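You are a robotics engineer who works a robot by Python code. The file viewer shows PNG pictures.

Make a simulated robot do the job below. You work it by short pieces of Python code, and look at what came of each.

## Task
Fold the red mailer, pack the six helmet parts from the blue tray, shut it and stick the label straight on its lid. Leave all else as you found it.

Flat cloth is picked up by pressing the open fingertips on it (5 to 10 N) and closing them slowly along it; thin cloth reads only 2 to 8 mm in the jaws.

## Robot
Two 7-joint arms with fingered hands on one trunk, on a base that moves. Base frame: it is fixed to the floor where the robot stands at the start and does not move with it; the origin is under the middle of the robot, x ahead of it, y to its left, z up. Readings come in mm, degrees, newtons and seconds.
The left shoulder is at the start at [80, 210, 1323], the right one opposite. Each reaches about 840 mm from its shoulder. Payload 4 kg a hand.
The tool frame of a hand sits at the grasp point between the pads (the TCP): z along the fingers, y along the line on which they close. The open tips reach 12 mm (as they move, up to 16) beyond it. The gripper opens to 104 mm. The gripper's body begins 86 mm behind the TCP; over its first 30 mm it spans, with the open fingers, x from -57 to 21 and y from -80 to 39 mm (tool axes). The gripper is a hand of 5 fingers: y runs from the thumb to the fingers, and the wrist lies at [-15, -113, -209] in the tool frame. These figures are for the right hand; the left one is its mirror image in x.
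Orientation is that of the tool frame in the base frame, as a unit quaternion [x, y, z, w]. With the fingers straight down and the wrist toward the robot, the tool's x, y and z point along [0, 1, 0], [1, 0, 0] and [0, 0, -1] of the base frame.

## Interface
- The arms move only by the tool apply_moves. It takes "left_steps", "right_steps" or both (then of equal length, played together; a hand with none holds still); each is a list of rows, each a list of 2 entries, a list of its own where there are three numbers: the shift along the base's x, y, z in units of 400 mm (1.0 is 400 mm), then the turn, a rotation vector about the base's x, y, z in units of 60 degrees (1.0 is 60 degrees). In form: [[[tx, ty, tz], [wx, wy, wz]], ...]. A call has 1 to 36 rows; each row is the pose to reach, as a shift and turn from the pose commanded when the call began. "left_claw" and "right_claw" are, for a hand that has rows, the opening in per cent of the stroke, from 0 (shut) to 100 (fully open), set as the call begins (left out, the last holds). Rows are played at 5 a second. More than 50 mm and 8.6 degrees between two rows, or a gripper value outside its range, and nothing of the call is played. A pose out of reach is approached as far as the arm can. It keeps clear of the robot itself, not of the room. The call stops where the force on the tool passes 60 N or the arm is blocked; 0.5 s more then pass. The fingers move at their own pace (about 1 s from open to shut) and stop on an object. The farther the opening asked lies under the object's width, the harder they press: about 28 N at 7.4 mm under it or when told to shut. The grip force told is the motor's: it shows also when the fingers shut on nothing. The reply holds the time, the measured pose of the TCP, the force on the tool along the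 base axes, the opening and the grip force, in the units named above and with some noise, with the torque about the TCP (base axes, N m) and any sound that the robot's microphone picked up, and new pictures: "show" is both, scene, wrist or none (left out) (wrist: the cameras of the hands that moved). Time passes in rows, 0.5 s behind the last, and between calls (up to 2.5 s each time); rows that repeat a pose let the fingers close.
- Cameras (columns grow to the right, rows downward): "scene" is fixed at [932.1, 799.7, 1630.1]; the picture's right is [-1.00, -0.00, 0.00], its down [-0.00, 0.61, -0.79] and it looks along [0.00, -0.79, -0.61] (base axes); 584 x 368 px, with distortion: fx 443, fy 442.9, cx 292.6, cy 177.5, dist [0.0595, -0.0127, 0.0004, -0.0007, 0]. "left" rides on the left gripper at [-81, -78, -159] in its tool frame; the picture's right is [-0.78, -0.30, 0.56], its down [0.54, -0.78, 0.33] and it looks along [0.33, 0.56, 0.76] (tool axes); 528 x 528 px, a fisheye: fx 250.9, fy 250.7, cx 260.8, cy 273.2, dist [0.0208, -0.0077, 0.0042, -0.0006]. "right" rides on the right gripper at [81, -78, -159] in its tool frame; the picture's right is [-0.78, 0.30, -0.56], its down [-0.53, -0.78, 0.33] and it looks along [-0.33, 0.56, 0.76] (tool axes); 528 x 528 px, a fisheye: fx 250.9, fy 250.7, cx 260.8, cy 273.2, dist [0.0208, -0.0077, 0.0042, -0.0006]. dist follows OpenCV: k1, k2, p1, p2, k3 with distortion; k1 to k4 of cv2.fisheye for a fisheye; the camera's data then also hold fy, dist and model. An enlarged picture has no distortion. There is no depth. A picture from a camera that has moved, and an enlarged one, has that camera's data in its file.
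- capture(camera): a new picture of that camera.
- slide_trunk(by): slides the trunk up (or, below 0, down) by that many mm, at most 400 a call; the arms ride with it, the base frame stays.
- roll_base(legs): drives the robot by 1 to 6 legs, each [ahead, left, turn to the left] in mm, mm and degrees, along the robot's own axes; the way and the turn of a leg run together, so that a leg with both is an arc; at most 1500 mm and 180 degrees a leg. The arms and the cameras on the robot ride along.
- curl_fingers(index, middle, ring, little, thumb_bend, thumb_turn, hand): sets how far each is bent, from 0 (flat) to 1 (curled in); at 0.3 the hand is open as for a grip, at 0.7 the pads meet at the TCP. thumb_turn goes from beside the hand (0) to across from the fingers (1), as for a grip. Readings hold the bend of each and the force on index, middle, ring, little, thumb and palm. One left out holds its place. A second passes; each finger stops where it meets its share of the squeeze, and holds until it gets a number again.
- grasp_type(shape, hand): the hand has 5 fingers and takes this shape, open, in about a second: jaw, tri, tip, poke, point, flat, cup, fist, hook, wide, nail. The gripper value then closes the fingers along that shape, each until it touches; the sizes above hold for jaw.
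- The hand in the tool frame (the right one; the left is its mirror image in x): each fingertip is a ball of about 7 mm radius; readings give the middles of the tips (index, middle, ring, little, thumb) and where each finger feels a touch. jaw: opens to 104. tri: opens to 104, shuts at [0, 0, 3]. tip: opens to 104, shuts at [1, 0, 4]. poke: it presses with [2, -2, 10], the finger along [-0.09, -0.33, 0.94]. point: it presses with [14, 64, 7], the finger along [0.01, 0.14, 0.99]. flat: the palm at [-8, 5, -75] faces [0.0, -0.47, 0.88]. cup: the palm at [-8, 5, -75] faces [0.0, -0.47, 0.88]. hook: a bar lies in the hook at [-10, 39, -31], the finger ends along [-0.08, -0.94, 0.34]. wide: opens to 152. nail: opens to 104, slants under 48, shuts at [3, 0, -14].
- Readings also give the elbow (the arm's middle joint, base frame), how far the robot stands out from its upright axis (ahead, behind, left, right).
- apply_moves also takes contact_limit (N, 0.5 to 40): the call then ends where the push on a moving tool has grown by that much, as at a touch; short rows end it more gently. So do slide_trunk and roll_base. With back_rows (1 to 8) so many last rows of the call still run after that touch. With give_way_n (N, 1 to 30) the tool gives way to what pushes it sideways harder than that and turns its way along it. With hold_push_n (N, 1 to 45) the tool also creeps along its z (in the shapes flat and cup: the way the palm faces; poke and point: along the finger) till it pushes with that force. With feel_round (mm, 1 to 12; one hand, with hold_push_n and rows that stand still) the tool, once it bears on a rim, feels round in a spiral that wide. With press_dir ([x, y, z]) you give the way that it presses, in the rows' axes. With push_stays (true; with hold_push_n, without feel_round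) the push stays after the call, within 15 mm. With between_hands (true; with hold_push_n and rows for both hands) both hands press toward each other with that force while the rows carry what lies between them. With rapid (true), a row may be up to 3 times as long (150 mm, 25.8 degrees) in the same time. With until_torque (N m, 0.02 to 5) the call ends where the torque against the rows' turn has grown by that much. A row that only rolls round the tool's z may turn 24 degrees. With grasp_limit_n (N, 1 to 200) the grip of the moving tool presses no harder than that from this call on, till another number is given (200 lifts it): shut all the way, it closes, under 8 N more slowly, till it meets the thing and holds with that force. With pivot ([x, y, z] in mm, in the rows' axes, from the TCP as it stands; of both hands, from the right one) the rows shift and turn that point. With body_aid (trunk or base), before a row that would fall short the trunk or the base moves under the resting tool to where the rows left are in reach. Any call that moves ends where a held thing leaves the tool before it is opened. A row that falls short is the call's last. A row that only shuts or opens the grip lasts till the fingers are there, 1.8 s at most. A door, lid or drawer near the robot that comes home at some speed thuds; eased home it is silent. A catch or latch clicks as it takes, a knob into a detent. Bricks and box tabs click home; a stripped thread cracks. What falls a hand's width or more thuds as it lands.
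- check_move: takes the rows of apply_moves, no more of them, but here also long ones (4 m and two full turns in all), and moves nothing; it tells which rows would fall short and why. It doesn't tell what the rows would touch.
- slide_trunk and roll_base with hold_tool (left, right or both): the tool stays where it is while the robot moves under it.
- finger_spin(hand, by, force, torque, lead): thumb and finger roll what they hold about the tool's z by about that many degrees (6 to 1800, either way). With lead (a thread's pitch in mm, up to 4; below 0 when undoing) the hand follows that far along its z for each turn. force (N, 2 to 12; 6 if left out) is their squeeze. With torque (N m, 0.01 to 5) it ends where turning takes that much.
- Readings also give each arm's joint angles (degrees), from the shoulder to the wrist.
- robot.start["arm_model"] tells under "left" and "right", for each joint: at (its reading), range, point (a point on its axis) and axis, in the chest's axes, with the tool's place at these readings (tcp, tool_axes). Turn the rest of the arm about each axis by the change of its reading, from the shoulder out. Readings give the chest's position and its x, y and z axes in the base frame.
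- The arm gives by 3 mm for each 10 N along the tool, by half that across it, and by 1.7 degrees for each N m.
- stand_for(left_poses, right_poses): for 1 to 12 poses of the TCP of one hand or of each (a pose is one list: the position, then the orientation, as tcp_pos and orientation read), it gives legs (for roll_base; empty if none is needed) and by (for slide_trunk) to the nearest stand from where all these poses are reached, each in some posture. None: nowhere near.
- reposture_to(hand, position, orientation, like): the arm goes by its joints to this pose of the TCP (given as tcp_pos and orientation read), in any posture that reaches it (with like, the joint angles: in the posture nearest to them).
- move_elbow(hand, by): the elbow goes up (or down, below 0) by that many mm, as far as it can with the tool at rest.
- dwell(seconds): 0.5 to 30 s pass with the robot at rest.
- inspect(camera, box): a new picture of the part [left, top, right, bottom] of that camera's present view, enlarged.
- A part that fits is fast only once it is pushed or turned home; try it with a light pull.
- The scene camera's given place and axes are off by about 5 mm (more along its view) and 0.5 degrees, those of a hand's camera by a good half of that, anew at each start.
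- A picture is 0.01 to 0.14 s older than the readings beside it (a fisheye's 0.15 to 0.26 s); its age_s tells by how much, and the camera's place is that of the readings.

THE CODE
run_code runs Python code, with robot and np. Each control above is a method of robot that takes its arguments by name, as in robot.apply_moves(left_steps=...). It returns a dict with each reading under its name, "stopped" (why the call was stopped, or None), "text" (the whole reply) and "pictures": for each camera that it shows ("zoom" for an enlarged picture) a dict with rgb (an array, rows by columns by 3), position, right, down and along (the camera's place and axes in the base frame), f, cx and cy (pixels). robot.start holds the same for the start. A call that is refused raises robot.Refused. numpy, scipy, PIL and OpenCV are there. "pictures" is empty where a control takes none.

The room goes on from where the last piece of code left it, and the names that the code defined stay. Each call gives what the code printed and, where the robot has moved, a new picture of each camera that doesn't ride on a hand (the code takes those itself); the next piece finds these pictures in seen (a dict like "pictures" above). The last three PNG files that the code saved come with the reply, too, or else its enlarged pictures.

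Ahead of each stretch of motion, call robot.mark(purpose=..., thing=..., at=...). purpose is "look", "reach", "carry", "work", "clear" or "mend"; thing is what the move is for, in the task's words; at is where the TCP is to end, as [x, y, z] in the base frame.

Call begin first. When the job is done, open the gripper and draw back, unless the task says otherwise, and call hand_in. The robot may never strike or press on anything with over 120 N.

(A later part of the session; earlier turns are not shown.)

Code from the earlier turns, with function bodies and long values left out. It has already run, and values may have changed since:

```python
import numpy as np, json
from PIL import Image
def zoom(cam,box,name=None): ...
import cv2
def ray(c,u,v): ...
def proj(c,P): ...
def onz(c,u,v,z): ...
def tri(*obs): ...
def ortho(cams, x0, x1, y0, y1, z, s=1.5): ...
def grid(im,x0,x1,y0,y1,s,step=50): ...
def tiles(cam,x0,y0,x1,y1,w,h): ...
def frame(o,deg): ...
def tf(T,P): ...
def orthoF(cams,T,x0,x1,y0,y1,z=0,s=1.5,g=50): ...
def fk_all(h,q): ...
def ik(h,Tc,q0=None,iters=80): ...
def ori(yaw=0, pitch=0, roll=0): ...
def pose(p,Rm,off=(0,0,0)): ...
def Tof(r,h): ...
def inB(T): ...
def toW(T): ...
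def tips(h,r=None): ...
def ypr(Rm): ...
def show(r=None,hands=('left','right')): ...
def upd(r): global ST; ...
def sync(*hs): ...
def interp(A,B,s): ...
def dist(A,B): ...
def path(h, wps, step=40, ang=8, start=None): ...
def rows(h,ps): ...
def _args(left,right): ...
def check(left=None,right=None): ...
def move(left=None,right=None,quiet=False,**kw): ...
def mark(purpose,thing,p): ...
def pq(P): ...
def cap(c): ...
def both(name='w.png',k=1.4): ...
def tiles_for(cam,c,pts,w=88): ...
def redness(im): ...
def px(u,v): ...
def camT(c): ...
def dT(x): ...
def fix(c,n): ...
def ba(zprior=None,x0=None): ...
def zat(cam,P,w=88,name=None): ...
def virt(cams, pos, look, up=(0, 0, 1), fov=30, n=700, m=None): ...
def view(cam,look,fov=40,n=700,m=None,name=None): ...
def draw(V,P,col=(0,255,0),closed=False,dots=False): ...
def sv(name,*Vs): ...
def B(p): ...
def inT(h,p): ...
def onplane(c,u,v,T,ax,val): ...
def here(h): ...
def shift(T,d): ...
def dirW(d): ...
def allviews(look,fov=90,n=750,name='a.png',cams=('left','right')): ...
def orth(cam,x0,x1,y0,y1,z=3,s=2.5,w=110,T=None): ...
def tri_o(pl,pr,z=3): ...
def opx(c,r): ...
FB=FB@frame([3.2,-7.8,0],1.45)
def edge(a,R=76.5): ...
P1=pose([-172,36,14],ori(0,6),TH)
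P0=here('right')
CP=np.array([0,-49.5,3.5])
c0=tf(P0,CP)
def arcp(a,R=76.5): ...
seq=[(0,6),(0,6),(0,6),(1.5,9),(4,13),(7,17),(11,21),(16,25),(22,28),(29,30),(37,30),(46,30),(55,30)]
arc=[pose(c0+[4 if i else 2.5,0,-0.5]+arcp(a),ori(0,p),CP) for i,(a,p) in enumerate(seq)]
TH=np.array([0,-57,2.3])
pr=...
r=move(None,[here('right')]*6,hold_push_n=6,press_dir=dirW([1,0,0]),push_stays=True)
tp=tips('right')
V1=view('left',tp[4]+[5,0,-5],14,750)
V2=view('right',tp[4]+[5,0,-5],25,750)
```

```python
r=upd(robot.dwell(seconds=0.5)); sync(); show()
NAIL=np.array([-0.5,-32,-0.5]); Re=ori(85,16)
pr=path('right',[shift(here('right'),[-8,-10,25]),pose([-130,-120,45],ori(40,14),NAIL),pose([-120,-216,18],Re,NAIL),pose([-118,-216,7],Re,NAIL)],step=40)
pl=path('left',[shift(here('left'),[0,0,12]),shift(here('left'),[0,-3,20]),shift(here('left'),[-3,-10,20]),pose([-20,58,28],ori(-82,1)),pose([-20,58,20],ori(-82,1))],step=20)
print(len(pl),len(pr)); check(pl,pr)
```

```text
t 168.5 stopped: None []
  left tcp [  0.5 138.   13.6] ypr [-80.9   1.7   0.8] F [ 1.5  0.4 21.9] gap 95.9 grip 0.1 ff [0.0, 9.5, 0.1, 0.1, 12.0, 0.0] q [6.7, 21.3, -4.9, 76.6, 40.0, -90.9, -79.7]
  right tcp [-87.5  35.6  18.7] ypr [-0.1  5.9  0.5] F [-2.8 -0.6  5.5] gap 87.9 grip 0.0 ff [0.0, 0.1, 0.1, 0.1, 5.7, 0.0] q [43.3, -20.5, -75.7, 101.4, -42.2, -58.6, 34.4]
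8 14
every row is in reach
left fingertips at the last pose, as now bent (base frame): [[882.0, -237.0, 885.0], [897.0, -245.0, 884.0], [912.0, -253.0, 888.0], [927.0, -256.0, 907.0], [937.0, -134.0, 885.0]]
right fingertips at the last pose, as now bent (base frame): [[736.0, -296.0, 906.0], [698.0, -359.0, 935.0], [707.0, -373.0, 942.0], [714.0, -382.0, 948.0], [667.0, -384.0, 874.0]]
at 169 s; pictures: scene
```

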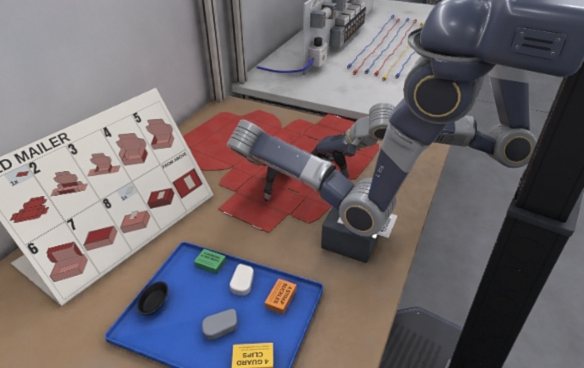

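```python
L_=here('left')
pl=[shift(L_,[0,0,10]),shift(L_,[0,0,16]),shift(L_,[0,-2,19]),shift(L_,[-1,-5,20])]+path('left',[pose([-20,58,28],ori(-82,1)),(pose([-20,58,19],ori(-82,1)),5)],step=11,start=shift(L_,[-1,-5,20]))
mark('mend','right front ear of the red mailer',pr[-1])
r=move(pl,pr,left_claw=78,right_claw=54); print(tips('left'),tips('right')[4],B(r['left_elbow']))
L_=here('left')
r=move([shift(L_,[0,0,-2]),shift(L_,[0,0,-3.5])]+[shift(L_,[0,0,-4.5])]*3,None,hold_push_n=24,push_stays=True); print(tips('left'))
Image.fromarray(np.vstack([orth('left',-190,20,-260,140,s=2.5),orth('right',-190,20,-260,140,s=2.5)])).save('a.png')
```

```text
t 170.0 stopped: stopped in row 4 (left hand): the held thing left the tool; the commanded pose is now the measured one []
  left tcp [ -1.  139.5  17.6] ypr [-81.2   1.3  -0.2] F [ 0.   0.5 -0.4] gap 78.4 grip 0.1 ff [0.0, 0.0, 0.1, 0.1, 0.0, 0.0] q [6.7, 21.3, -4.9, 77.9, 39.8, -92.7, -78.5]
  right tcp [-96.3   4.2  41.4] ypr [6.9 7.1 0.4] F [ 0.4 -0.  -0.3] gap 60.1 grip 25.1 ff [0.0, 0.0, 0.0, 0.0, 0.0, 0.1] q [28.4, -22.3, -56.1, 111.9, -31.0, -56.0, 18.5]
[[  0.1  92.4  14.7]
 [ 16.5  94.9  13.9]
 [ 33.7  95.9  19.4]
 [ 47.9  99.8  32.8]
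 [ -8.3 185.4  14.2]] [-117.3    2.9   47. ] [-297.8  250.4  160.6]
t 171.5 stopped: None []
  left tcp [ -0.5 135.9  15.1] ypr [-80.9   0.6   0.6] F [-1.8 -2.1 25.1] gap 81.1 grip 0.0 ff [0.0, 7.8, 0.0, 0.0, 17.6, 0.1] q [6.4, 21.4, -5.3, 77.1, 39.1, -91.3, -78.6]
[[  1.2  88.   11.1]
 [ 17.6  91.5  12.3]
 [ 34.4  92.5  16.7]
 [ 48.4  96.2  30.2]
 [ -9.1 184.8  11.5]]
at 172 s; pictures: scene, a.png
```

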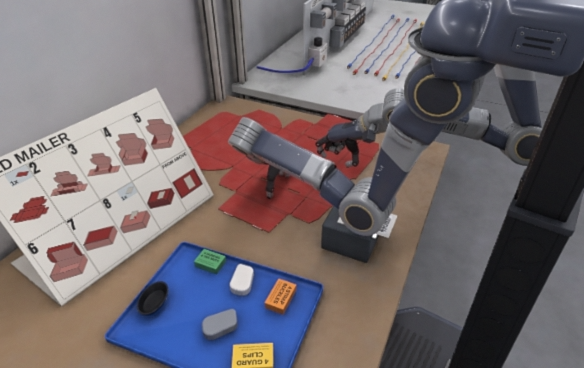

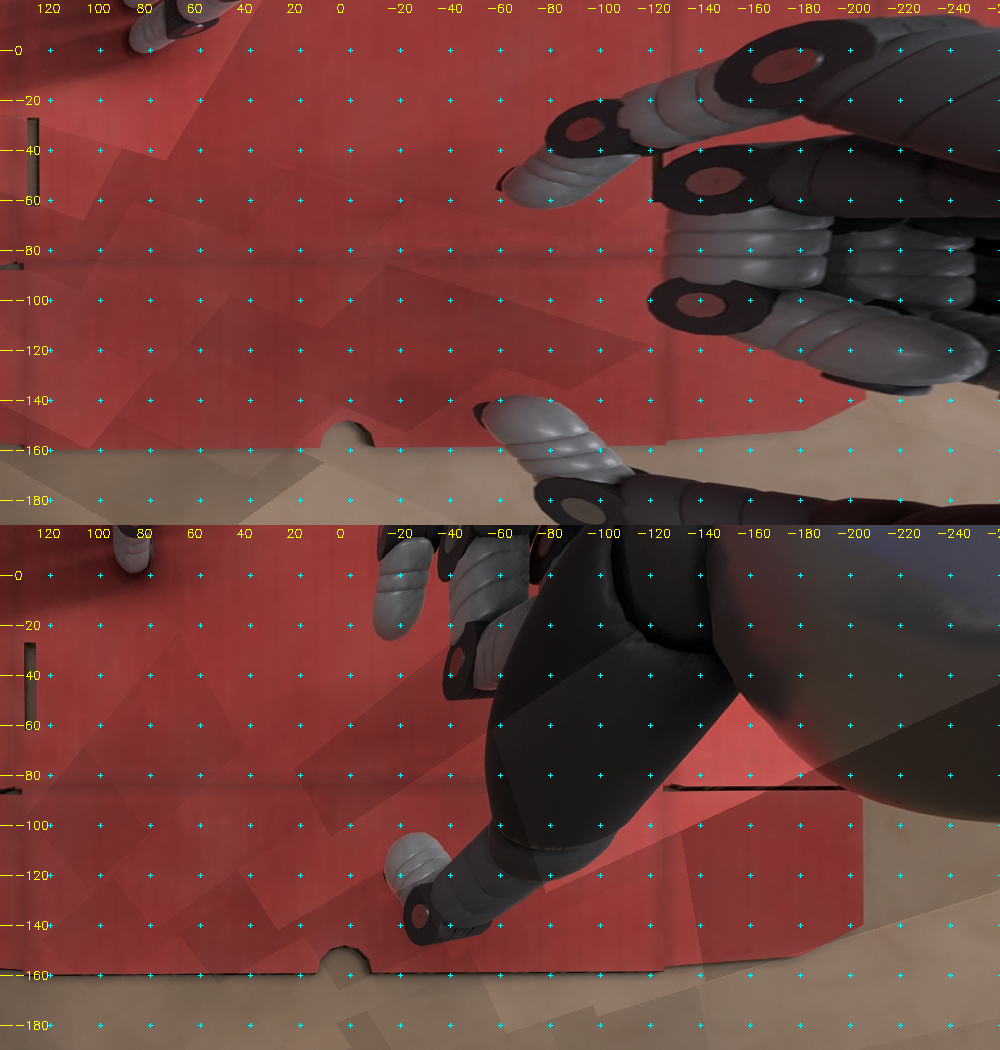

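```python
class Stop(Exception): pass
def go(left=None,right=None,**kw):
    r=move(left,right,**kw)
    if r['stopped']: raise Stop(r['stopped'])
    return r
L_=here('left')
pr=path('right',[pose([-125,-120,45],ori(40,14),NAIL),pose([-120,-213,18],Re,NAIL),pose([-118,-213,7],Re,NAIL)],step=40)
pl=[shift(L_,[0,0,8]),shift(L_,[0,-2,14])]+path('left',[pose([-20,58,28],ori(-82,0.5)),(pose([-20,58,19],ori(-82,0.5)),5)],step=11,start=shift(L_,[0,-2,14]))
print(len(pl),len(pr))
r=go(pl,pr); print(tips('left'),tips('right')[4],B(r['left_elbow']))
L_=here('left')
r=go([shift(L_,[0,0,-2]),shift(L_,[0,0,-4])]+[shift(L_,[0,0,-6])]*3,None,hold_push_n=24,push_stays=True); print(tips('left'))
Image.fromarray(np.vstack([orth('left',-190,20,-260,140,s=2.5),orth('right',-190,20,-260,140,s=2.5)])).save('a.png')
```

```text
12 12
t 175.3 stopped: None []
  left tcp [-20.9  57.5  15.7] ypr [-81.9   1.   -0.3] F [-2.4  2.3 18.1] gap 80.7 grip 0.1 ff [0.1, 7.1, 0.0, 0.1, 11.1, 0.0] q [-2.4, 19.3, -9.1, 80.1, 38.7, -85.4, -68.5]
  right tcp [-117.5 -180.3   16.5] ypr [84.9 16.3  0. ] F [ 0.6 -1.1 -1.1] gap 55.4 grip 0.2 ff [0.0, 0.0, 0.0, 0.1, 0.1, 0.0] q [29.0, 8.0, 2.3, 85.8, 51.1, -113.4, -103.4]
[[-20.    9.5  12.2]
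 [ -3.1  11.1  12.4]
 [ 13.3  13.5  17.2]
 [ 27.6  17.1  30.5]
 [-28.1 107.2  11.6]] [-122.  -216.9   14. ] [-306.2  240.3  153. ]
t 176.7 stopped: None []
  left tcp [-21.3  57.8  15.6] ypr [-81.8   0.9  -0.2] F [-3.5  2.7 23.5] gap 80.7 grip 0.2 ff [0.0, 9.2, 0.0, 0.0, 14.1, 0.0] q [-2.4, 19.2, -9.1, 80.2, 38.5, -85.3, -68.4]
[[-20.4   9.8  11.9]
 [ -3.4  11.4  12.2]
 [ 12.9  13.9  17. ]
 [ 27.2  17.5  30.4]
 [-28.7 107.5  11.6]]
at 177 s; pictures: scene, a.png
```

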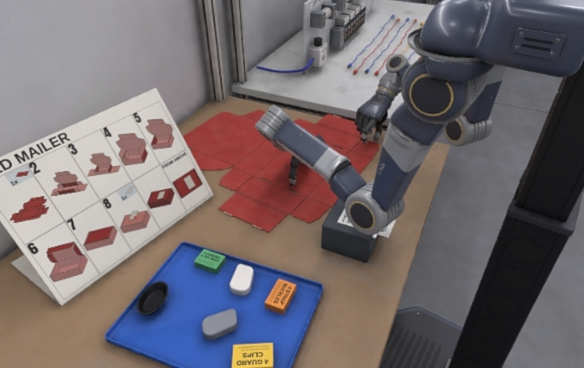

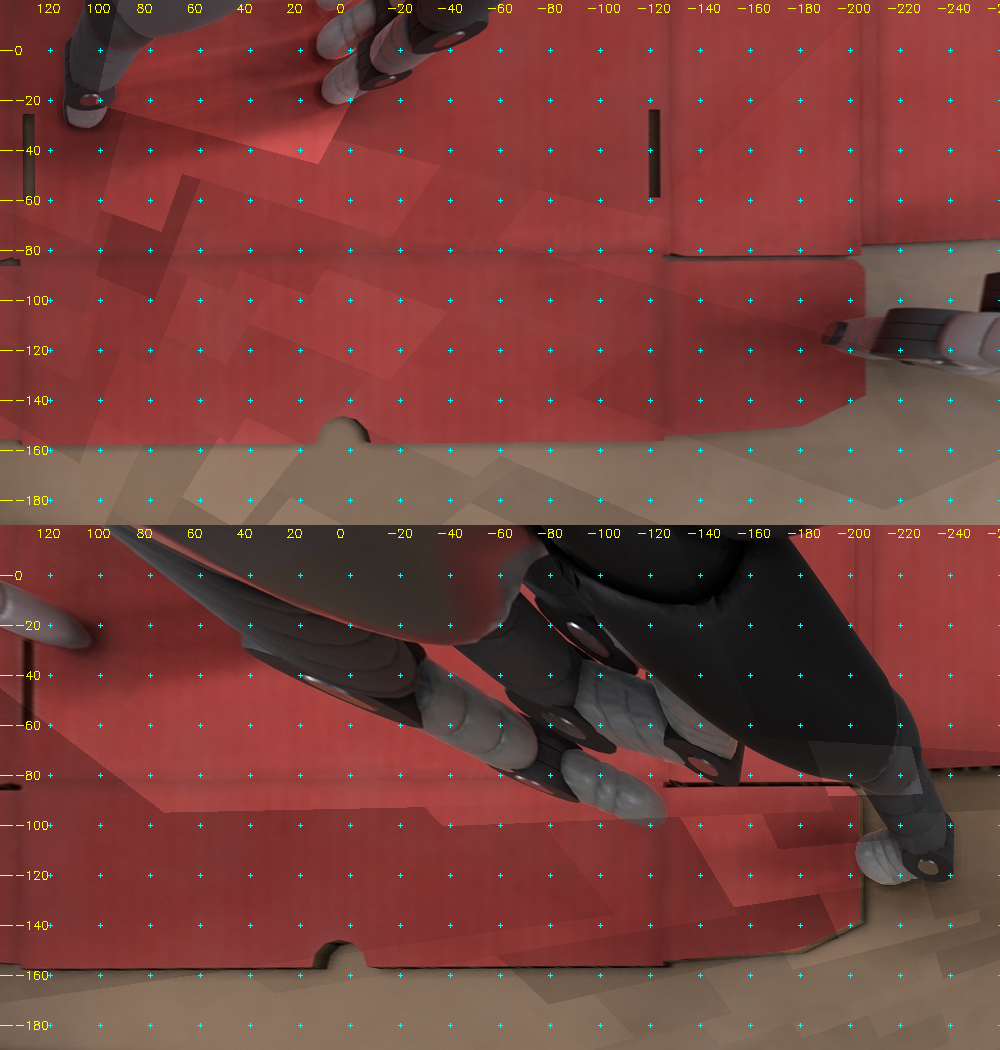

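```python
FB=FB@frame([2,3,0],0.1)
mark('reach','right front ear of the red mailer',pose([-120,-208,0],Re,NAIL))
r=move(None,path('right',[(pose([-120,-213,-4],Re,NAIL),2.5)]),contact_limit=2)
print(tips('right')[4],r.get('right_touch'),'nail',tf(inB(Tof(r,'right')),NAIL))
P0=here('right')
r=go(None,[shift(P0,[0,d,-0.5]) for d in (2.5,5,7,8,8,8)],hold_push_n=5.5,press_dir=dirW([0,1,0]),push_stays=True)
print(tips('right')[4],r.get('right_touch'),'nail',tf(inB(Tof(r,'right')),NAIL),r.get('right_mean force'))
tp=tips('right')
V1=view('left',tp[4]+[0,10,-5],12,750); V2=view('right',tp[4]+[0,5,-5],25,750)
for V in (V1,V2): draw(V,[[-140,-208,3],[-90,-208,3]]); draw(V,tp,(255,0,255),dots=True)
sv('a.png',V1,V2)
r=upd(robot.dwell(seconds=0.5)); sync('right'); show(); print(r.get('right_touch'),r['right_fingertips'][4])
```

```text
t 178.2 stopped: stopped in row 5 (right hand): the force on the tool changed by as much as was asked; the commanded pose now lies on the row's line, as far along as the tool got []
  right tcp [-120.4 -181.6   12.3] ypr [84.7 16.3  0. ] F [-1.2 -0.   1.4] gap 55.5 grip 0.0 ff [0.1, 0.1, 0.1, 0.0, 1.7, 0.1] q [28.9, 8.0, 2.2, 84.9, 50.7, -112.6, -104.0]
[-125.1 -218.2    9.8] [None, None, None, None, [-3.4, -33.1, 1.4]] nail [-122.8 -212.4    3.8]
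t 179.8 stopped: None []
  right tcp [-118.1 -172.9   11.3] ypr [84.5 16.  -0.2] F [-0.5 -2.6  4. ] gap 55.5 grip 0.0 ff [0.1, 0.1, 0.0, 0.1, 4.6, 0.1] q [27.8, 7.1, 1.6, 86.0, 51.0, -111.2, -102.9]
[-122.8 -209.5    8.9] [None, None, None, None, [-1.5, -33.6, -1.0]] nail [-120.5 -203.7    3. ] [-0.73, -1.58, 4.1]
t 180.3 stopped: None []
  left tcp [-22.9  56.3  15.3] ypr [-81.9   0.8  -0.1] F [-3.   3.8 23.2] gap 80.9 grip 0.1 ff [0.0, 9.1, 0.1, 0.0, 14.1, 0.0] q [-2.4, 19.2, -9.1, 80.2, 38.4, -85.4, -68.4]
  right tcp [-118.3 -172.8   11.4] ypr [84.5 16.  -0.2] F [ 0.1 -3.6  2.9] gap 55.4 grip 0.1 ff [0.1, 0.0, 0.0, 0.1, 4.4, 0.1] q [27.8, 7.0, 1.6, 86.1, 51.1, -111.2, -102.9]
[None, None, None, None, [0.2, -32.6, -2.8]] [1.2, -36.1, -7.9]
at 180 s; pictures: scene, a.png
```

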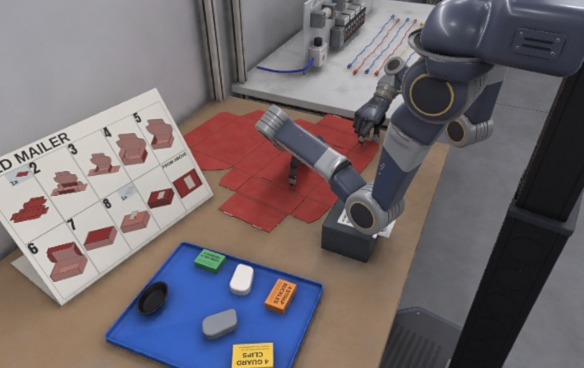

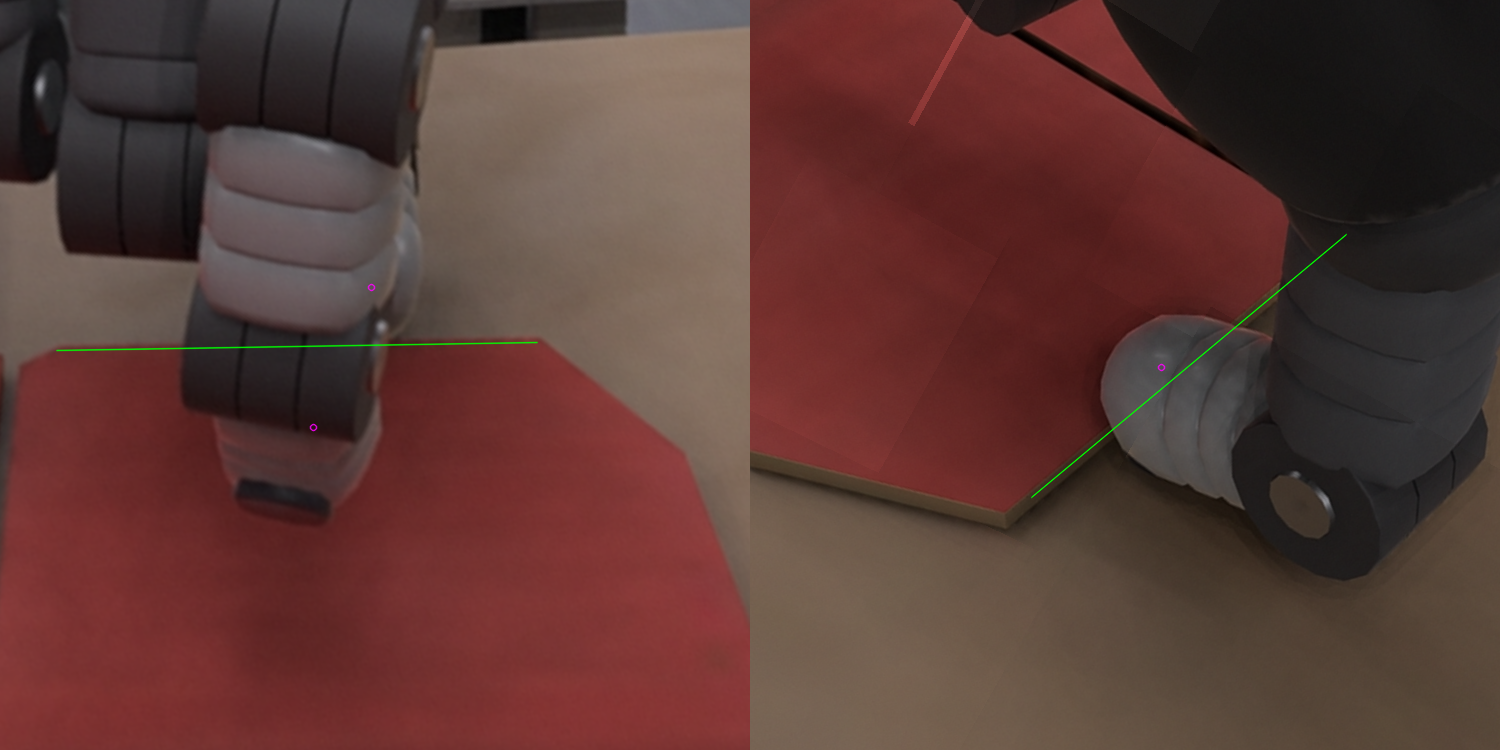

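```python
P0=here('right')
mark('work','right front ear of the red mailer',shift(P0,[0,2,12]))
r=go(None,[shift(P0,d) for d in ([0,1,-0.8],[0,1.5,-0.8],[0,1.8,0],[0,2,2],[0,2.4,5],[0,2.8,8.5],[0,3.4,12])],hold_push_n=6,press_dir=dirW([0,1,0]),push_stays=True)
print(tips('right')[4],r['right_fingertips'][4],r.get('right_touch'),'nail',tf(inB(Tof(r,'right')),NAIL))
tp=tips('right')
V2=view('right',tp[4]+[0,5,-5],35,750); V1=view('left',tp[4]+[0,30,-5],25,750)
for V in (V1,V2): draw(V,[[-140,-208,3],[-90,-208,3]]); draw(V,tp,(255,0,255),dots=True)
sv('a.png',V1,V2)
```

```text
t 182.2 stopped: None []
  right tcp [-119.1 -172.8   21.8] ypr [84.9 16.2 -0. ] F [ 0.6 -6.1  0.1] gap 56.1 grip 0.0 ff [0.0, 0.0, 0.0, 0.0, 6.6, 0.0] q [27.4, 7.3, 1.5, 87.8, 51.8, -112.3, -100.8]
[-122.6 -210.6   18.8] [0.1, -37.3, -7.7] [None, None, None, None, [-2.5, -35.2, 0.4]] nail [-121.4 -203.5   13.4]
at 182 s; pictures: scene, a.png
```

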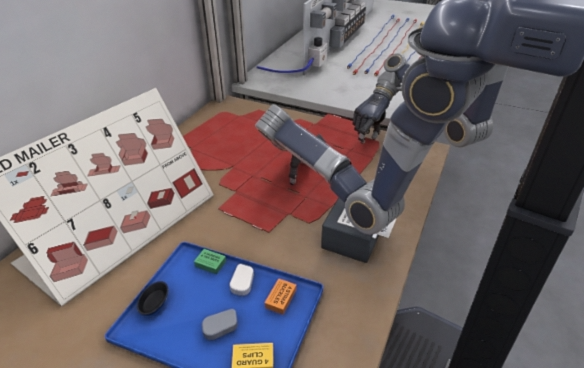

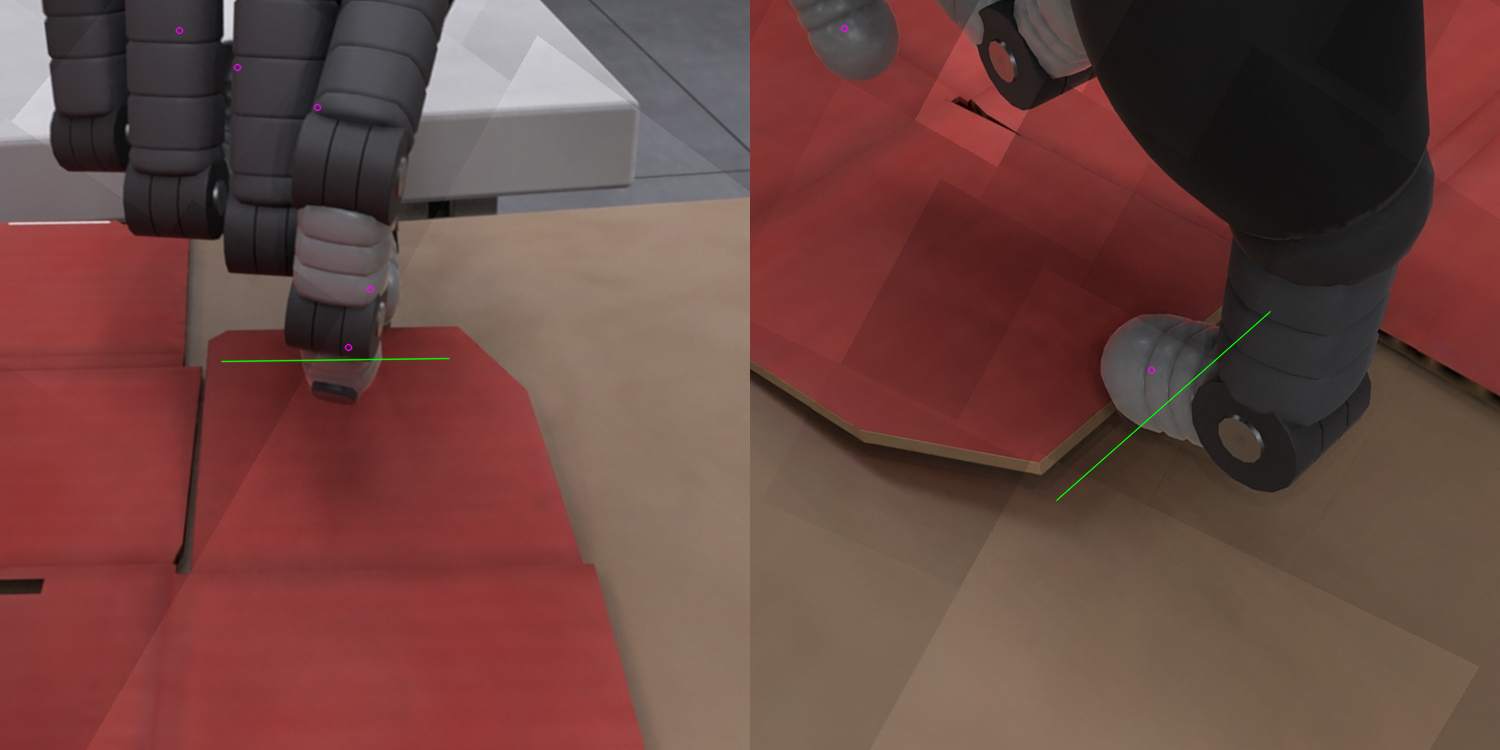

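```python
r=upd(robot.dwell(seconds=0.5)); sync('right'); print(r.get('right_touch'),r['right_ft_force'],r.get('right_mean force'))
P0=here('right'); CP=np.array([-2.5,-34,0]); c0=tf(P0,CP); print(c0)
def earp(a,R=80): a=np.radians(a); return np.array([0,-R*np.cos(a),R*np.sin(a)])
seq=[(10,16),(14,14),(20,11),(27,7),(35,3),(43,-2),(51,-7),(58,-11),(65,-15)]
arc=[pose(c0+earp(a)-earp(7.5)+[0,0.6,0],ori(85,p),CP) for a,p in seq]
r=check(None,arc)
if 'every row' in r['text']:
    mark('work','right front ear of the red mailer',arc[-1])
    r=go(None,arc,hold_push_n=5.5,press_dir=dirW([0,1,-0.6]),push_stays=True)
    print(tips('right')[4],r.get('right_touch'),'cp',tf(inB(Tof(r,'right')),CP), 'planned',tf(arc[-1],CP))
    V2=view('right',[-120,-150,30],70,750); V1=view('left',[-120,-140,30],35,750); sv('a.png',V1,V2)
```

```text
[None, None, None, None, [-3.0, -35.0, -0.8]] [-3.9, -5.7, 0.4] [-3.9, -5.63, -0.28]
[-119.8 -205.6   12.5]
every row is in reach
right fingertips at the last pose, as now bent (base frame): [[758.0, -255.0, 942.0], [749.0, -282.0, 989.0], [760.0, -293.0, 998.0], [769.0, -300.0, 1005.0], [715.0, -310.0, 961.0]]
t 185.0 stopped: None []
  right tcp [-119.6 -132.1   71.1] ypr [ 85.  -14.8  -0.1] F [-0.3  0.5 -0.2] gap 55.0 grip 0.0 ff [0.0, 0.0, 0.0, 0.1, 0.0, 0.1] q [12.0, 9.4, -13.0, 108.5, 26.3, -113.1, -73.4]
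[-122.7 -164.4   88.5] None cp [-120.  -165.1   79.8] planned [-119.8 -159.5   74.6]
at 185 s; pictures: scene, a.png
```

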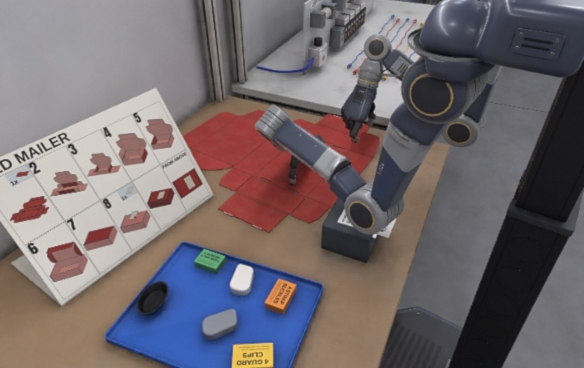

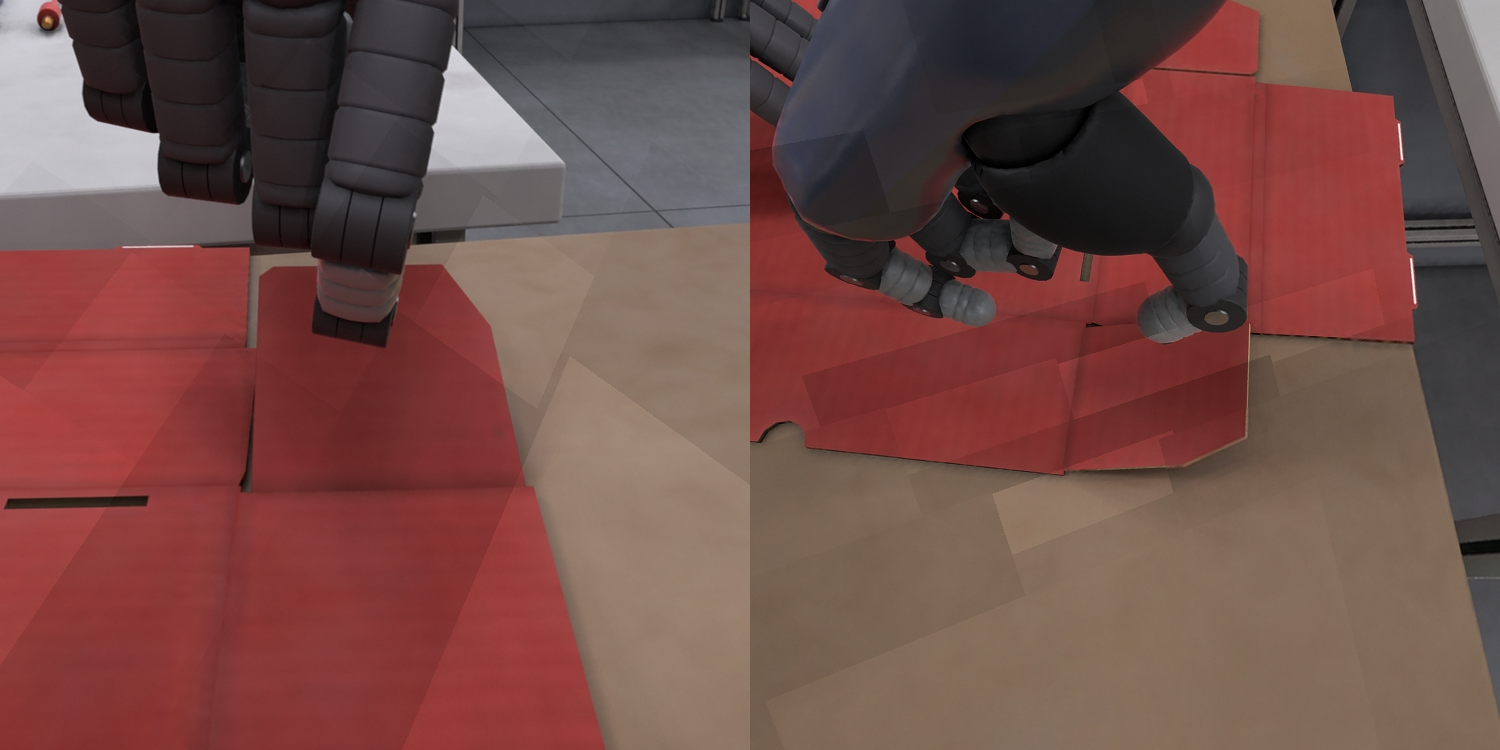

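```python
for a,b in (((443,266),(498,437)),((491,325),(437,466)),((535,487),(314,473))):
    p,e=tri((V1,*a),(V2,*b)); p=B(p); print(p,e,np.degrees(np.arctan2(p[2]-3,-128-p[1])))
r=upd(robot.dwell(seconds=0.5)); sync('right'); show()
```

```text
[-142.  -200.9   32.9] [0.3, 0.3] 22.297899660684823
[-154.2 -178.9   24.1] [0.2, 0.2] 22.546975993324672
[-159.6 -127.5    3.7] [0.9, 0.9] 124.19211434451934
t 185.5 stopped: None []
  left tcp [-22.6  54.7  15.4] ypr [-82.3   0.7  -0.1] F [-2.1  0.5 24.1] gap 78.8 grip 0.0 ff [0.1, 6.8, 0.0, 0.0, 16.7, 0.0] q [-2.5, 19.5, -9.3, 80.0, 38.3, -85.5, -68.4]
  right tcp [-119.8 -129.7   70.4] ypr [ 85.  -14.7  -0.1] F [-0.2  0.7 -0.3] gap 55.0 grip 0.0 ff [0.1, 0.0, 0.0, 0.0, 0.0, 0.0] q [11.9, 9.3, -13.0, 108.5, 26.4, -112.9, -73.2]
at 185 s; pictures: scene
```

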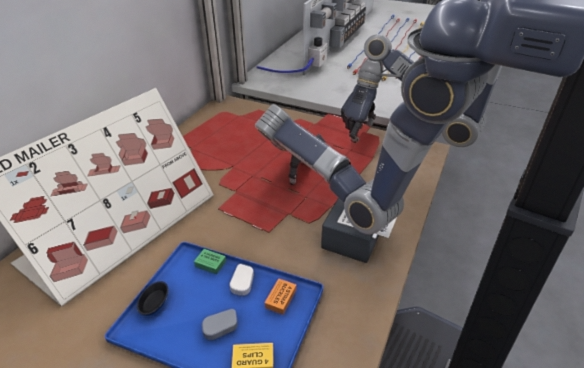

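```python
for yaw in (85,78,70):
    Rb=ori(yaw,16)
    CP=np.array([-2.5,-34,0]); c0=np.array([118,-208,1.])
    seq=[(5,16),(14,14),(27,7),(43,-2),(58,-11)]
    pr=path('right',[pose([20,-205,70],ori(yaw,5),CP),pose([118,-214,20],Rb,CP),pose([118,-214,1],Rb,CP)]+[pose(c0+earp(a)-earp(0),ori(yaw,p),CP) for a,p in seq],step=45)
    print(yaw,len(pr),robot.check_move(**_args(None,pr))['text'].split('\n')[0])
```

```text
85 15 every row is in reach
78 15 every row is in reach
70 15 every row is in reach
at 185 s; pictures: scene
```

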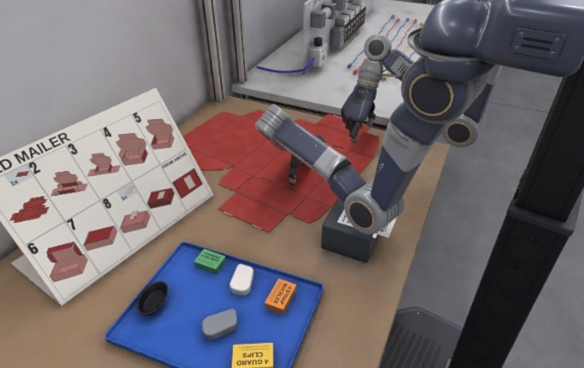

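```python
Rb=ori(82,16)
pr=path('right',[pose([0,-205,70],ori(82,3),CP),pose([112,-216,22],Rb,CP),pose([116,-216,6],Rb,CP)],step=45)
mark('reach','right back ear of the red mailer',pr[-1])
r=go(None,pr)
Image.fromarray(orth('right',-180,320,-320,-60,s=2)).save('a.png')
Image.fromarray(orth('left',-180,320,-320,-60,s=2)).save('b.png')
```

```text
!! off right 4.2 0.4
t 188.0 stopped: None []
  right tcp [ 116.7 -180.8   12.3] ypr [82.1 15.8  0.4] F [-0.2  1.1 -0.1] gap 55.0 grip 0.0 ff [0.0, 0.1, 0.0, 0.0, 0.1, 0.0] q [17.5, 56.2, 0.3, 15.1, 51.4, -86.6, -110.7]
at 188 s; pictures: scene, a.png, b.png
```

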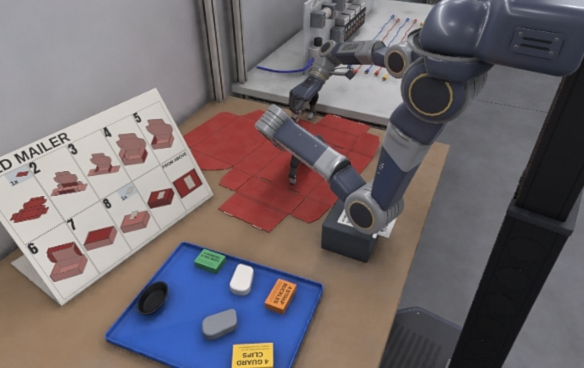

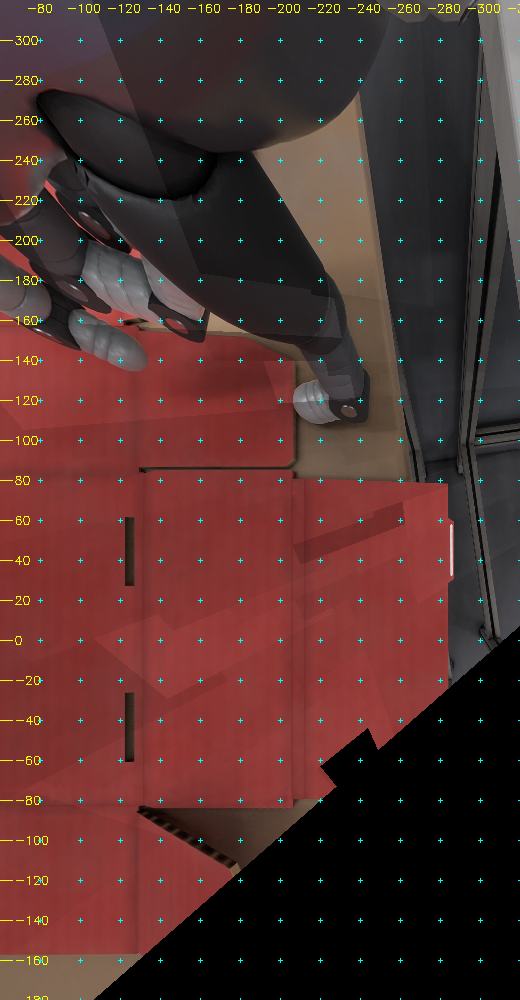

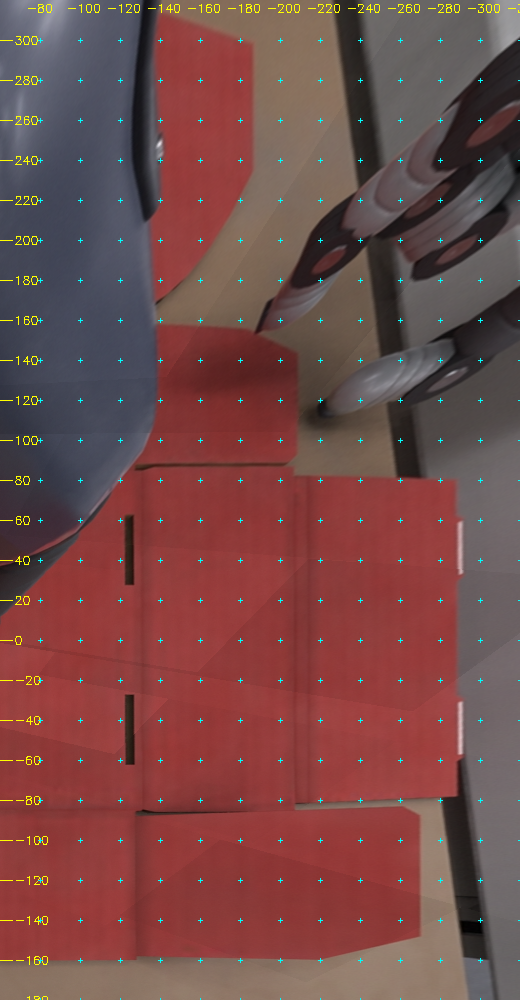

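```python
r=move(None,path('right',[(pose([116,-213,-4],Rb,CP),2.5)]),contact_limit=2)
print(tips('right')[4],r.get('right_touch'),'cp',tf(inB(Tof(r,'right')),CP))
P0=here('right')
mark('work','right back ear of the red mailer',shift(P0,[0,10,12]))
r=go(None,[shift(P0,[0,d,-0.5]) for d in (2.5,5,7,8,8.5,9,9,9)],hold_push_n=6,press_dir=dirW([0,1,0]),push_stays=True)
print(tips('right')[4],r.get('right_touch'),'cp',tf(inB(Tof(r,'right')),CP),r.get('right_mean force'))
tp=tips('right')
V2=view('right',tp[4]+[0,5,-5],25,750)
draw(V2,[[140,-208,3],[90,-208,3]]); sv('a.png',V2)
```

```text
t 189.1 stopped: stopped in row 3 (right hand): the force on the tool changed by as much as was asked; the commanded pose now lies on the row's line, as far along as the tool got []
  right tcp [ 117.6 -181.2   11.4] ypr [82.1 15.6  0.2] F [0.3 0.2 0.4] gap 55.0 grip 0.0 ff [0.0, 0.1, 0.0, 0.1, 0.6, 0.0] q [17.5, 56.7, 0.3, 13.7, 51.4, -86.0, -111.5]
[ 112.4 -217.6    9.9] [None, None, None, None, [-4.1, -33.3, 0.3]] cp [ 115.6 -214.     2.2]
t 191.2 stopped: None []
  right tcp [ 118.6 -171.7   11.6] ypr [82.1 15.3  0. ] F [ 0.2 -7.6  2.1] gap 55.8 grip 0.1 ff [0.1, 0.0, 0.1, 0.1, 7.5, 0.0] q [16.1, 54.9, 0.5, 17.5, 51.2, -86.0, -109.2]
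[ 113.1 -209.8   10.7] [None, None, None, None, [1.3, -34.7, -2.7]] cp [ 116.6 -204.5    2.6] [-3.69, -6.16, 2.84]
at 191 s; pictures: scene, a.png
```

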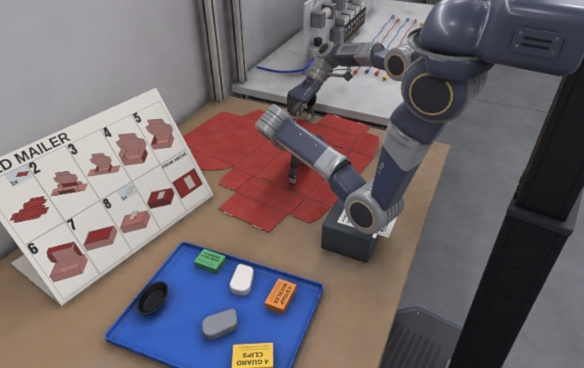

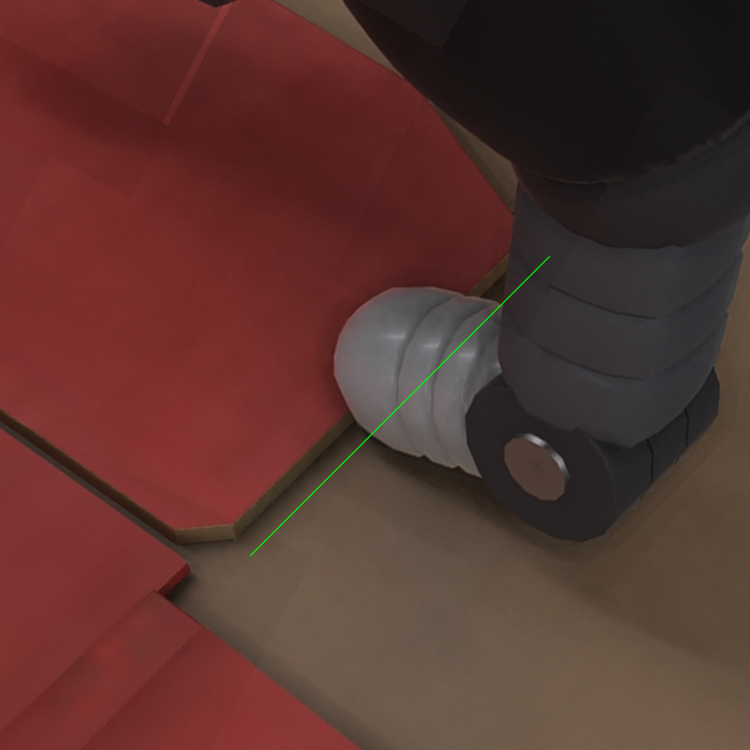

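```python
P0=here('right'); c0=tf(P0,CP)
seq=[(0,15.3),(1.5,15.3),(4,15.3),(7,15.3),(10,15),(14,14),(20,11),(27,7),(34,3),(41,-2),(48,-6),(55,-10)]
arc=[pose(c0+earp(a)-earp(0)+[0,0.7,-0.5],ori(82,p),CP) for a,p in seq]
r=check(None,arc)
if 'every row' in r['text']:
    r=go(None,arc,hold_push_n=6,press_dir=dirW([0,1,-0.3]),push_stays=True)
    print(tips('right')[4],r.get('right_touch'),'cp',tf(inB(Tof(r,'right')),CP), 'planned',tf(arc[-1],CP))
    V2=view('right',[120,-150,30],70,750); V1=view('left',[120,-160,30],30,750); sv('a.png',V1,V2)
```

```text
every row is in reach
right fingertips at the last pose, as now bent (base frame): [[953.0, -393.0, 941.0], [940.0, -423.0, 986.0], [950.0, -435.0, 995.0], [958.0, -443.0, 1002.0], [907.0, -447.0, 954.0]]
t 194.1 stopped: None []
  right tcp [ 118.3 -144.5   64.6] ypr [82.1 -9.6  0.2] F [ 0.   0.9 -0.7] gap 55.3 grip 0.0 ff [0.0, 0.1, 0.0, 0.0, 0.0, 0.1] q [7.9, 51.1, -10.5, 44.8, 35.4, -91.8, -81.3]
[ 112.7 -176.7   79.4] None cp [ 116.2 -178.1   70.3] planned [ 116.6 -169.7   67.7]
at 194 s; pictures: scene, a.png
```

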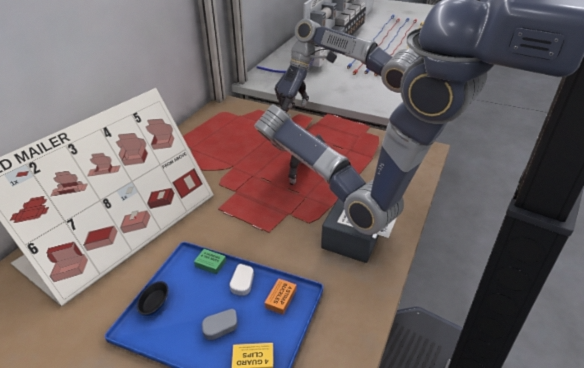

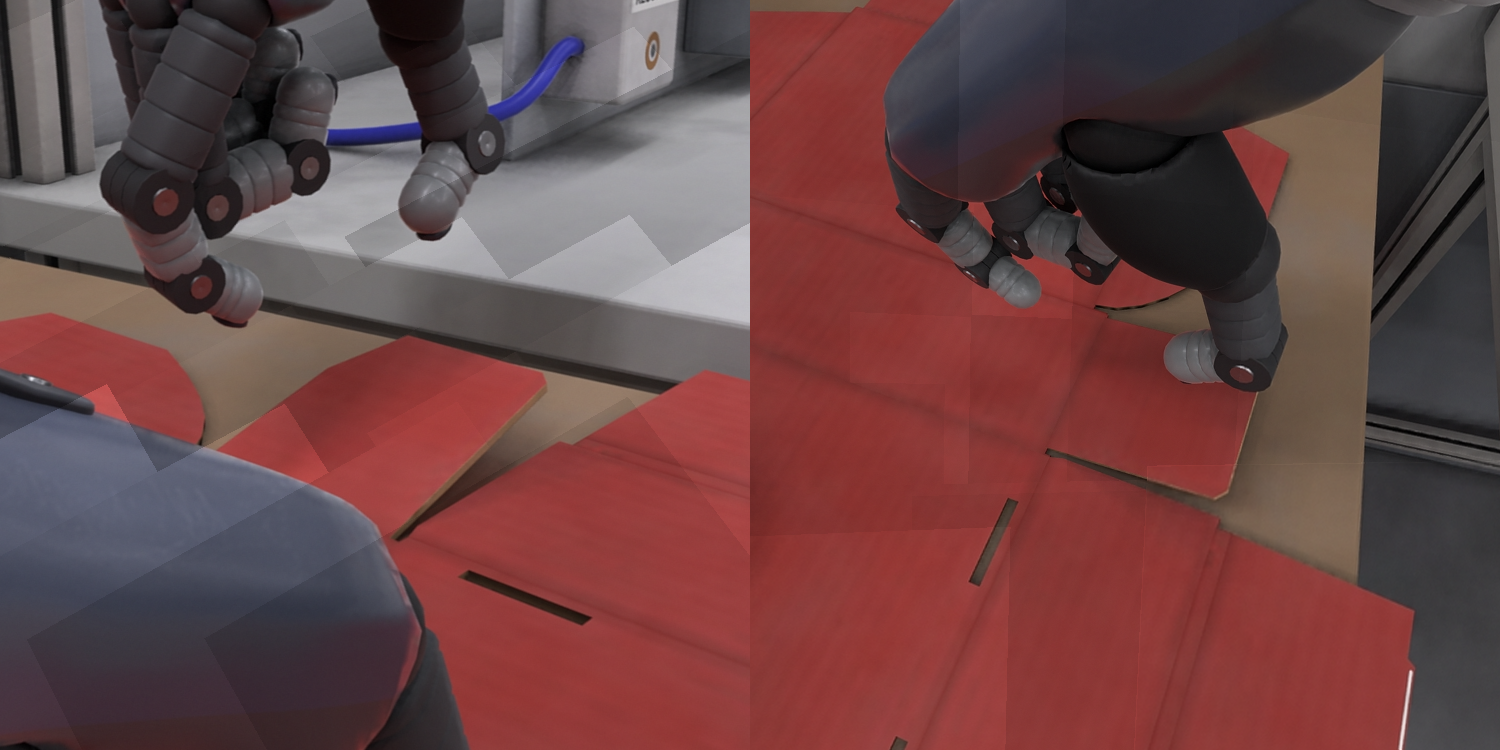

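```python
p,e=tri((V1,545,374),(V2,478,488)); p=B(p); print(p,e,np.degrees(np.arctan2(p[2]-3,-127-p[1])))
def slots(cams=('left','right'),name=None,rng=14):
    out=[];ims=[]
    for cam in cams:
        c=fix(cap(cam),cam)
        for su,sv_ in ((1,1),(-1,1),(1,-1),(-1,-1)):
            ctr=np.array([44.5*su,125*sv_,3.]); uv=proj(c,tf(FB,ctr))[0]
            if np.hypot(uv[0]-261,uv[1]-273)>285 or not(12<uv[0]<516 and 12<uv[1]<516): continue
            w=int(np.clip(250*100/np.linalg.norm(c['position']-tf(FB,ctr))*1.2,60,170)); x=int(np.clip(uv[0]-w/2,0,528-w));y=int(np.clip(uv[1]-w/2,0,528-w))
            try: z=fix(zoom(cam,[x,y,x+w,y+w]),cam)
            except robot.Refused: continue
            s=4; a,b=23+rng,8+rng
            im=orthoF([c,z],FB,ctr[0]-a,ctr[0]+a,ctr[1]-b,ctr[1]+b,3,s,0); R_=redness(im)
            tp=np.ones((46*s,16*s),np.float32); tp[int(5.5*s):int(40.5*s),int(5.75*s):int(10.25*s)]=0
            _,mx,_,loc=cv2.minMaxLoc(cv2.matchTemplate(R_,tp,cv2.TM_CCOEFF_NORMED))
            du,dv=rng-loc[1]/s,rng-loc[0]/s; ims.append(im)
            if mx>0.6: out.append((cam,ctr[0],ctr[1],du,dv,round(mx,2)))
    if name and ims: Image.fromarray(np.hstack(ims)).save(name)
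    return out
def fitFB(o,apply=True):
    global FB
    A=[];b=[]
    for cam,u,v,du,dv,m in o: A+=[[1,0,-v],[0,1,u]];b+=[du,dv]
    A.append([0,0,30]);b.append(0)
    s=np.linalg.lstsq(np.array(A,float),np.array(b,float),rcond=None)[0]; print('fit',s[:2],round(np.degrees(s[2]),2))
    if apply: FB=FB@frame([s[0],s[1],0],np.degrees(s[2]))
o=slots(name='a.png'); print(o); fitFB(o)
```

```text
[  91.8 -202.8   24.3] [0.8, 0.8] 15.701862088119817
[('left', np.float64(44.5), np.float64(125.0), -0.75, 0.75, 0.97), ('left', np.float64(-44.5), np.float64(125.0), -1.5, 0.25, 0.98), ('left', np.float64(44.5), np.float64(-125.0), 1.0, 1.0, 0.9), ('left', np.float64(-44.5), np.float64(-125.0), 0.25, 0.75, 0.91), ('right', np.float64(44.5), np.float64(-125.0), 0.0, 1.75, 0.98), ('right', np.float64(-44.5), np.float64(-125.0), 0.5, 1.25, 0.96)]
fit [-0.3  1. ] 0.34
at 194 s; pictures: a.png
```

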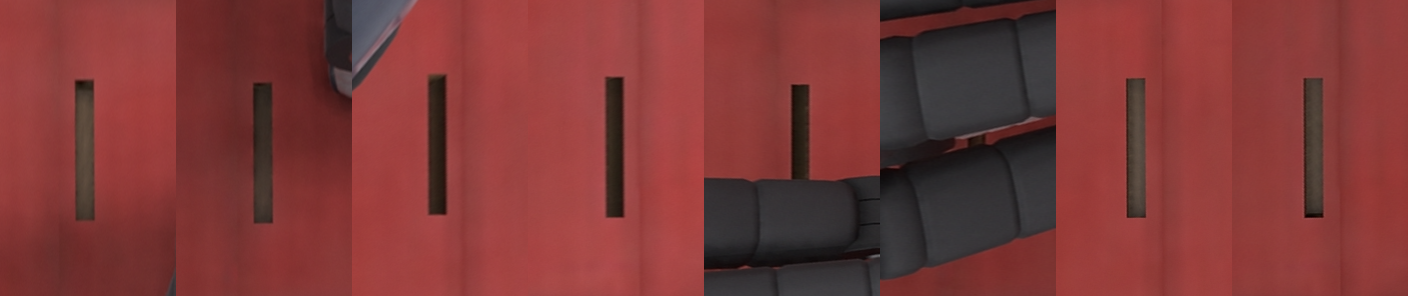

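```python
r=upd(robot.dwell(seconds=0.5)); sync('right'); Z0=np.array(r['right_mean force']); print('zero',Z0); show(hands=['right'])
TC=np.array([-0.7,-36.2,-9.5]); Ru=ori(66,28)
pr=path('right',[pose([120,-212,55],ori(72,12),TC),pose([124,-222,14],Ru,TC),(pose([126,-212,10.5],Ru,TC),12),(pose([140,-175,10.5],Ru,TC),20),(pose([145,-152,10.5],Ru,TC),12),(pose([145,-145.5,10.5],Ru,TC),5)],step=30)
pr+= [pr[-1]]*3
r=check(None,pr)
if 'every row' in r['text']:
    mark('reach','back wall of the red mailer, under its ear',pr[-1])
    r=go(None,pr); print(tips('right')[4],r.get('right_touch'),FB[:3,:3].T@(r['right_mean force']-Z0))
    V2=view('right',[130,-140,25],60,750); V1=view('left',[125,-150,30],25,750); sv('a.png',V1,V2)
```

```text
zero [ 0.  -0.6  0. ]
t 194.6 stopped: None []
  right tcp [ 117.8 -142.8   65.5] ypr [81.7 -9.5  0.3] F [ 0.8 -1.2 -0.1] gap 55.2 grip 0.1 ff [0.2, 0.0, 0.1, 0.0, 0.1, 0.0] q [7.6, 51.2, -10.5, 44.5, 35.5, -91.4, -81.2]
every row is in reach
right fingertips at the last pose, as now bent (base frame): [[1000.0, -408.0, 919.0], [961.0, -444.0, 935.0], [964.0, -462.0, 940.0], [966.0, -474.0, 946.0], [947.0, -443.0, 886.0]]
!! off right 7.1 0.2
t 198.3 stopped: None []
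  right tcp [ 161.2 -114.2   25.5] ypr [65.9 28.1  0.1] F [  0.6 -10.2  10.8] gap 55.8 grip 0.1 ff [0.0, 0.1, 0.0, 0.1, 14.8, 0.1] q [10.6, 48.9, 10.2, 22.6, 60.2, -74.8, -103.8]
[ 146.4 -146.3   16.9] [None, None, None, None, [3.2, -35.2, -59.0]] [-0.2 -9.9  9.2]
at 198 s; pictures: scene, a.png
```

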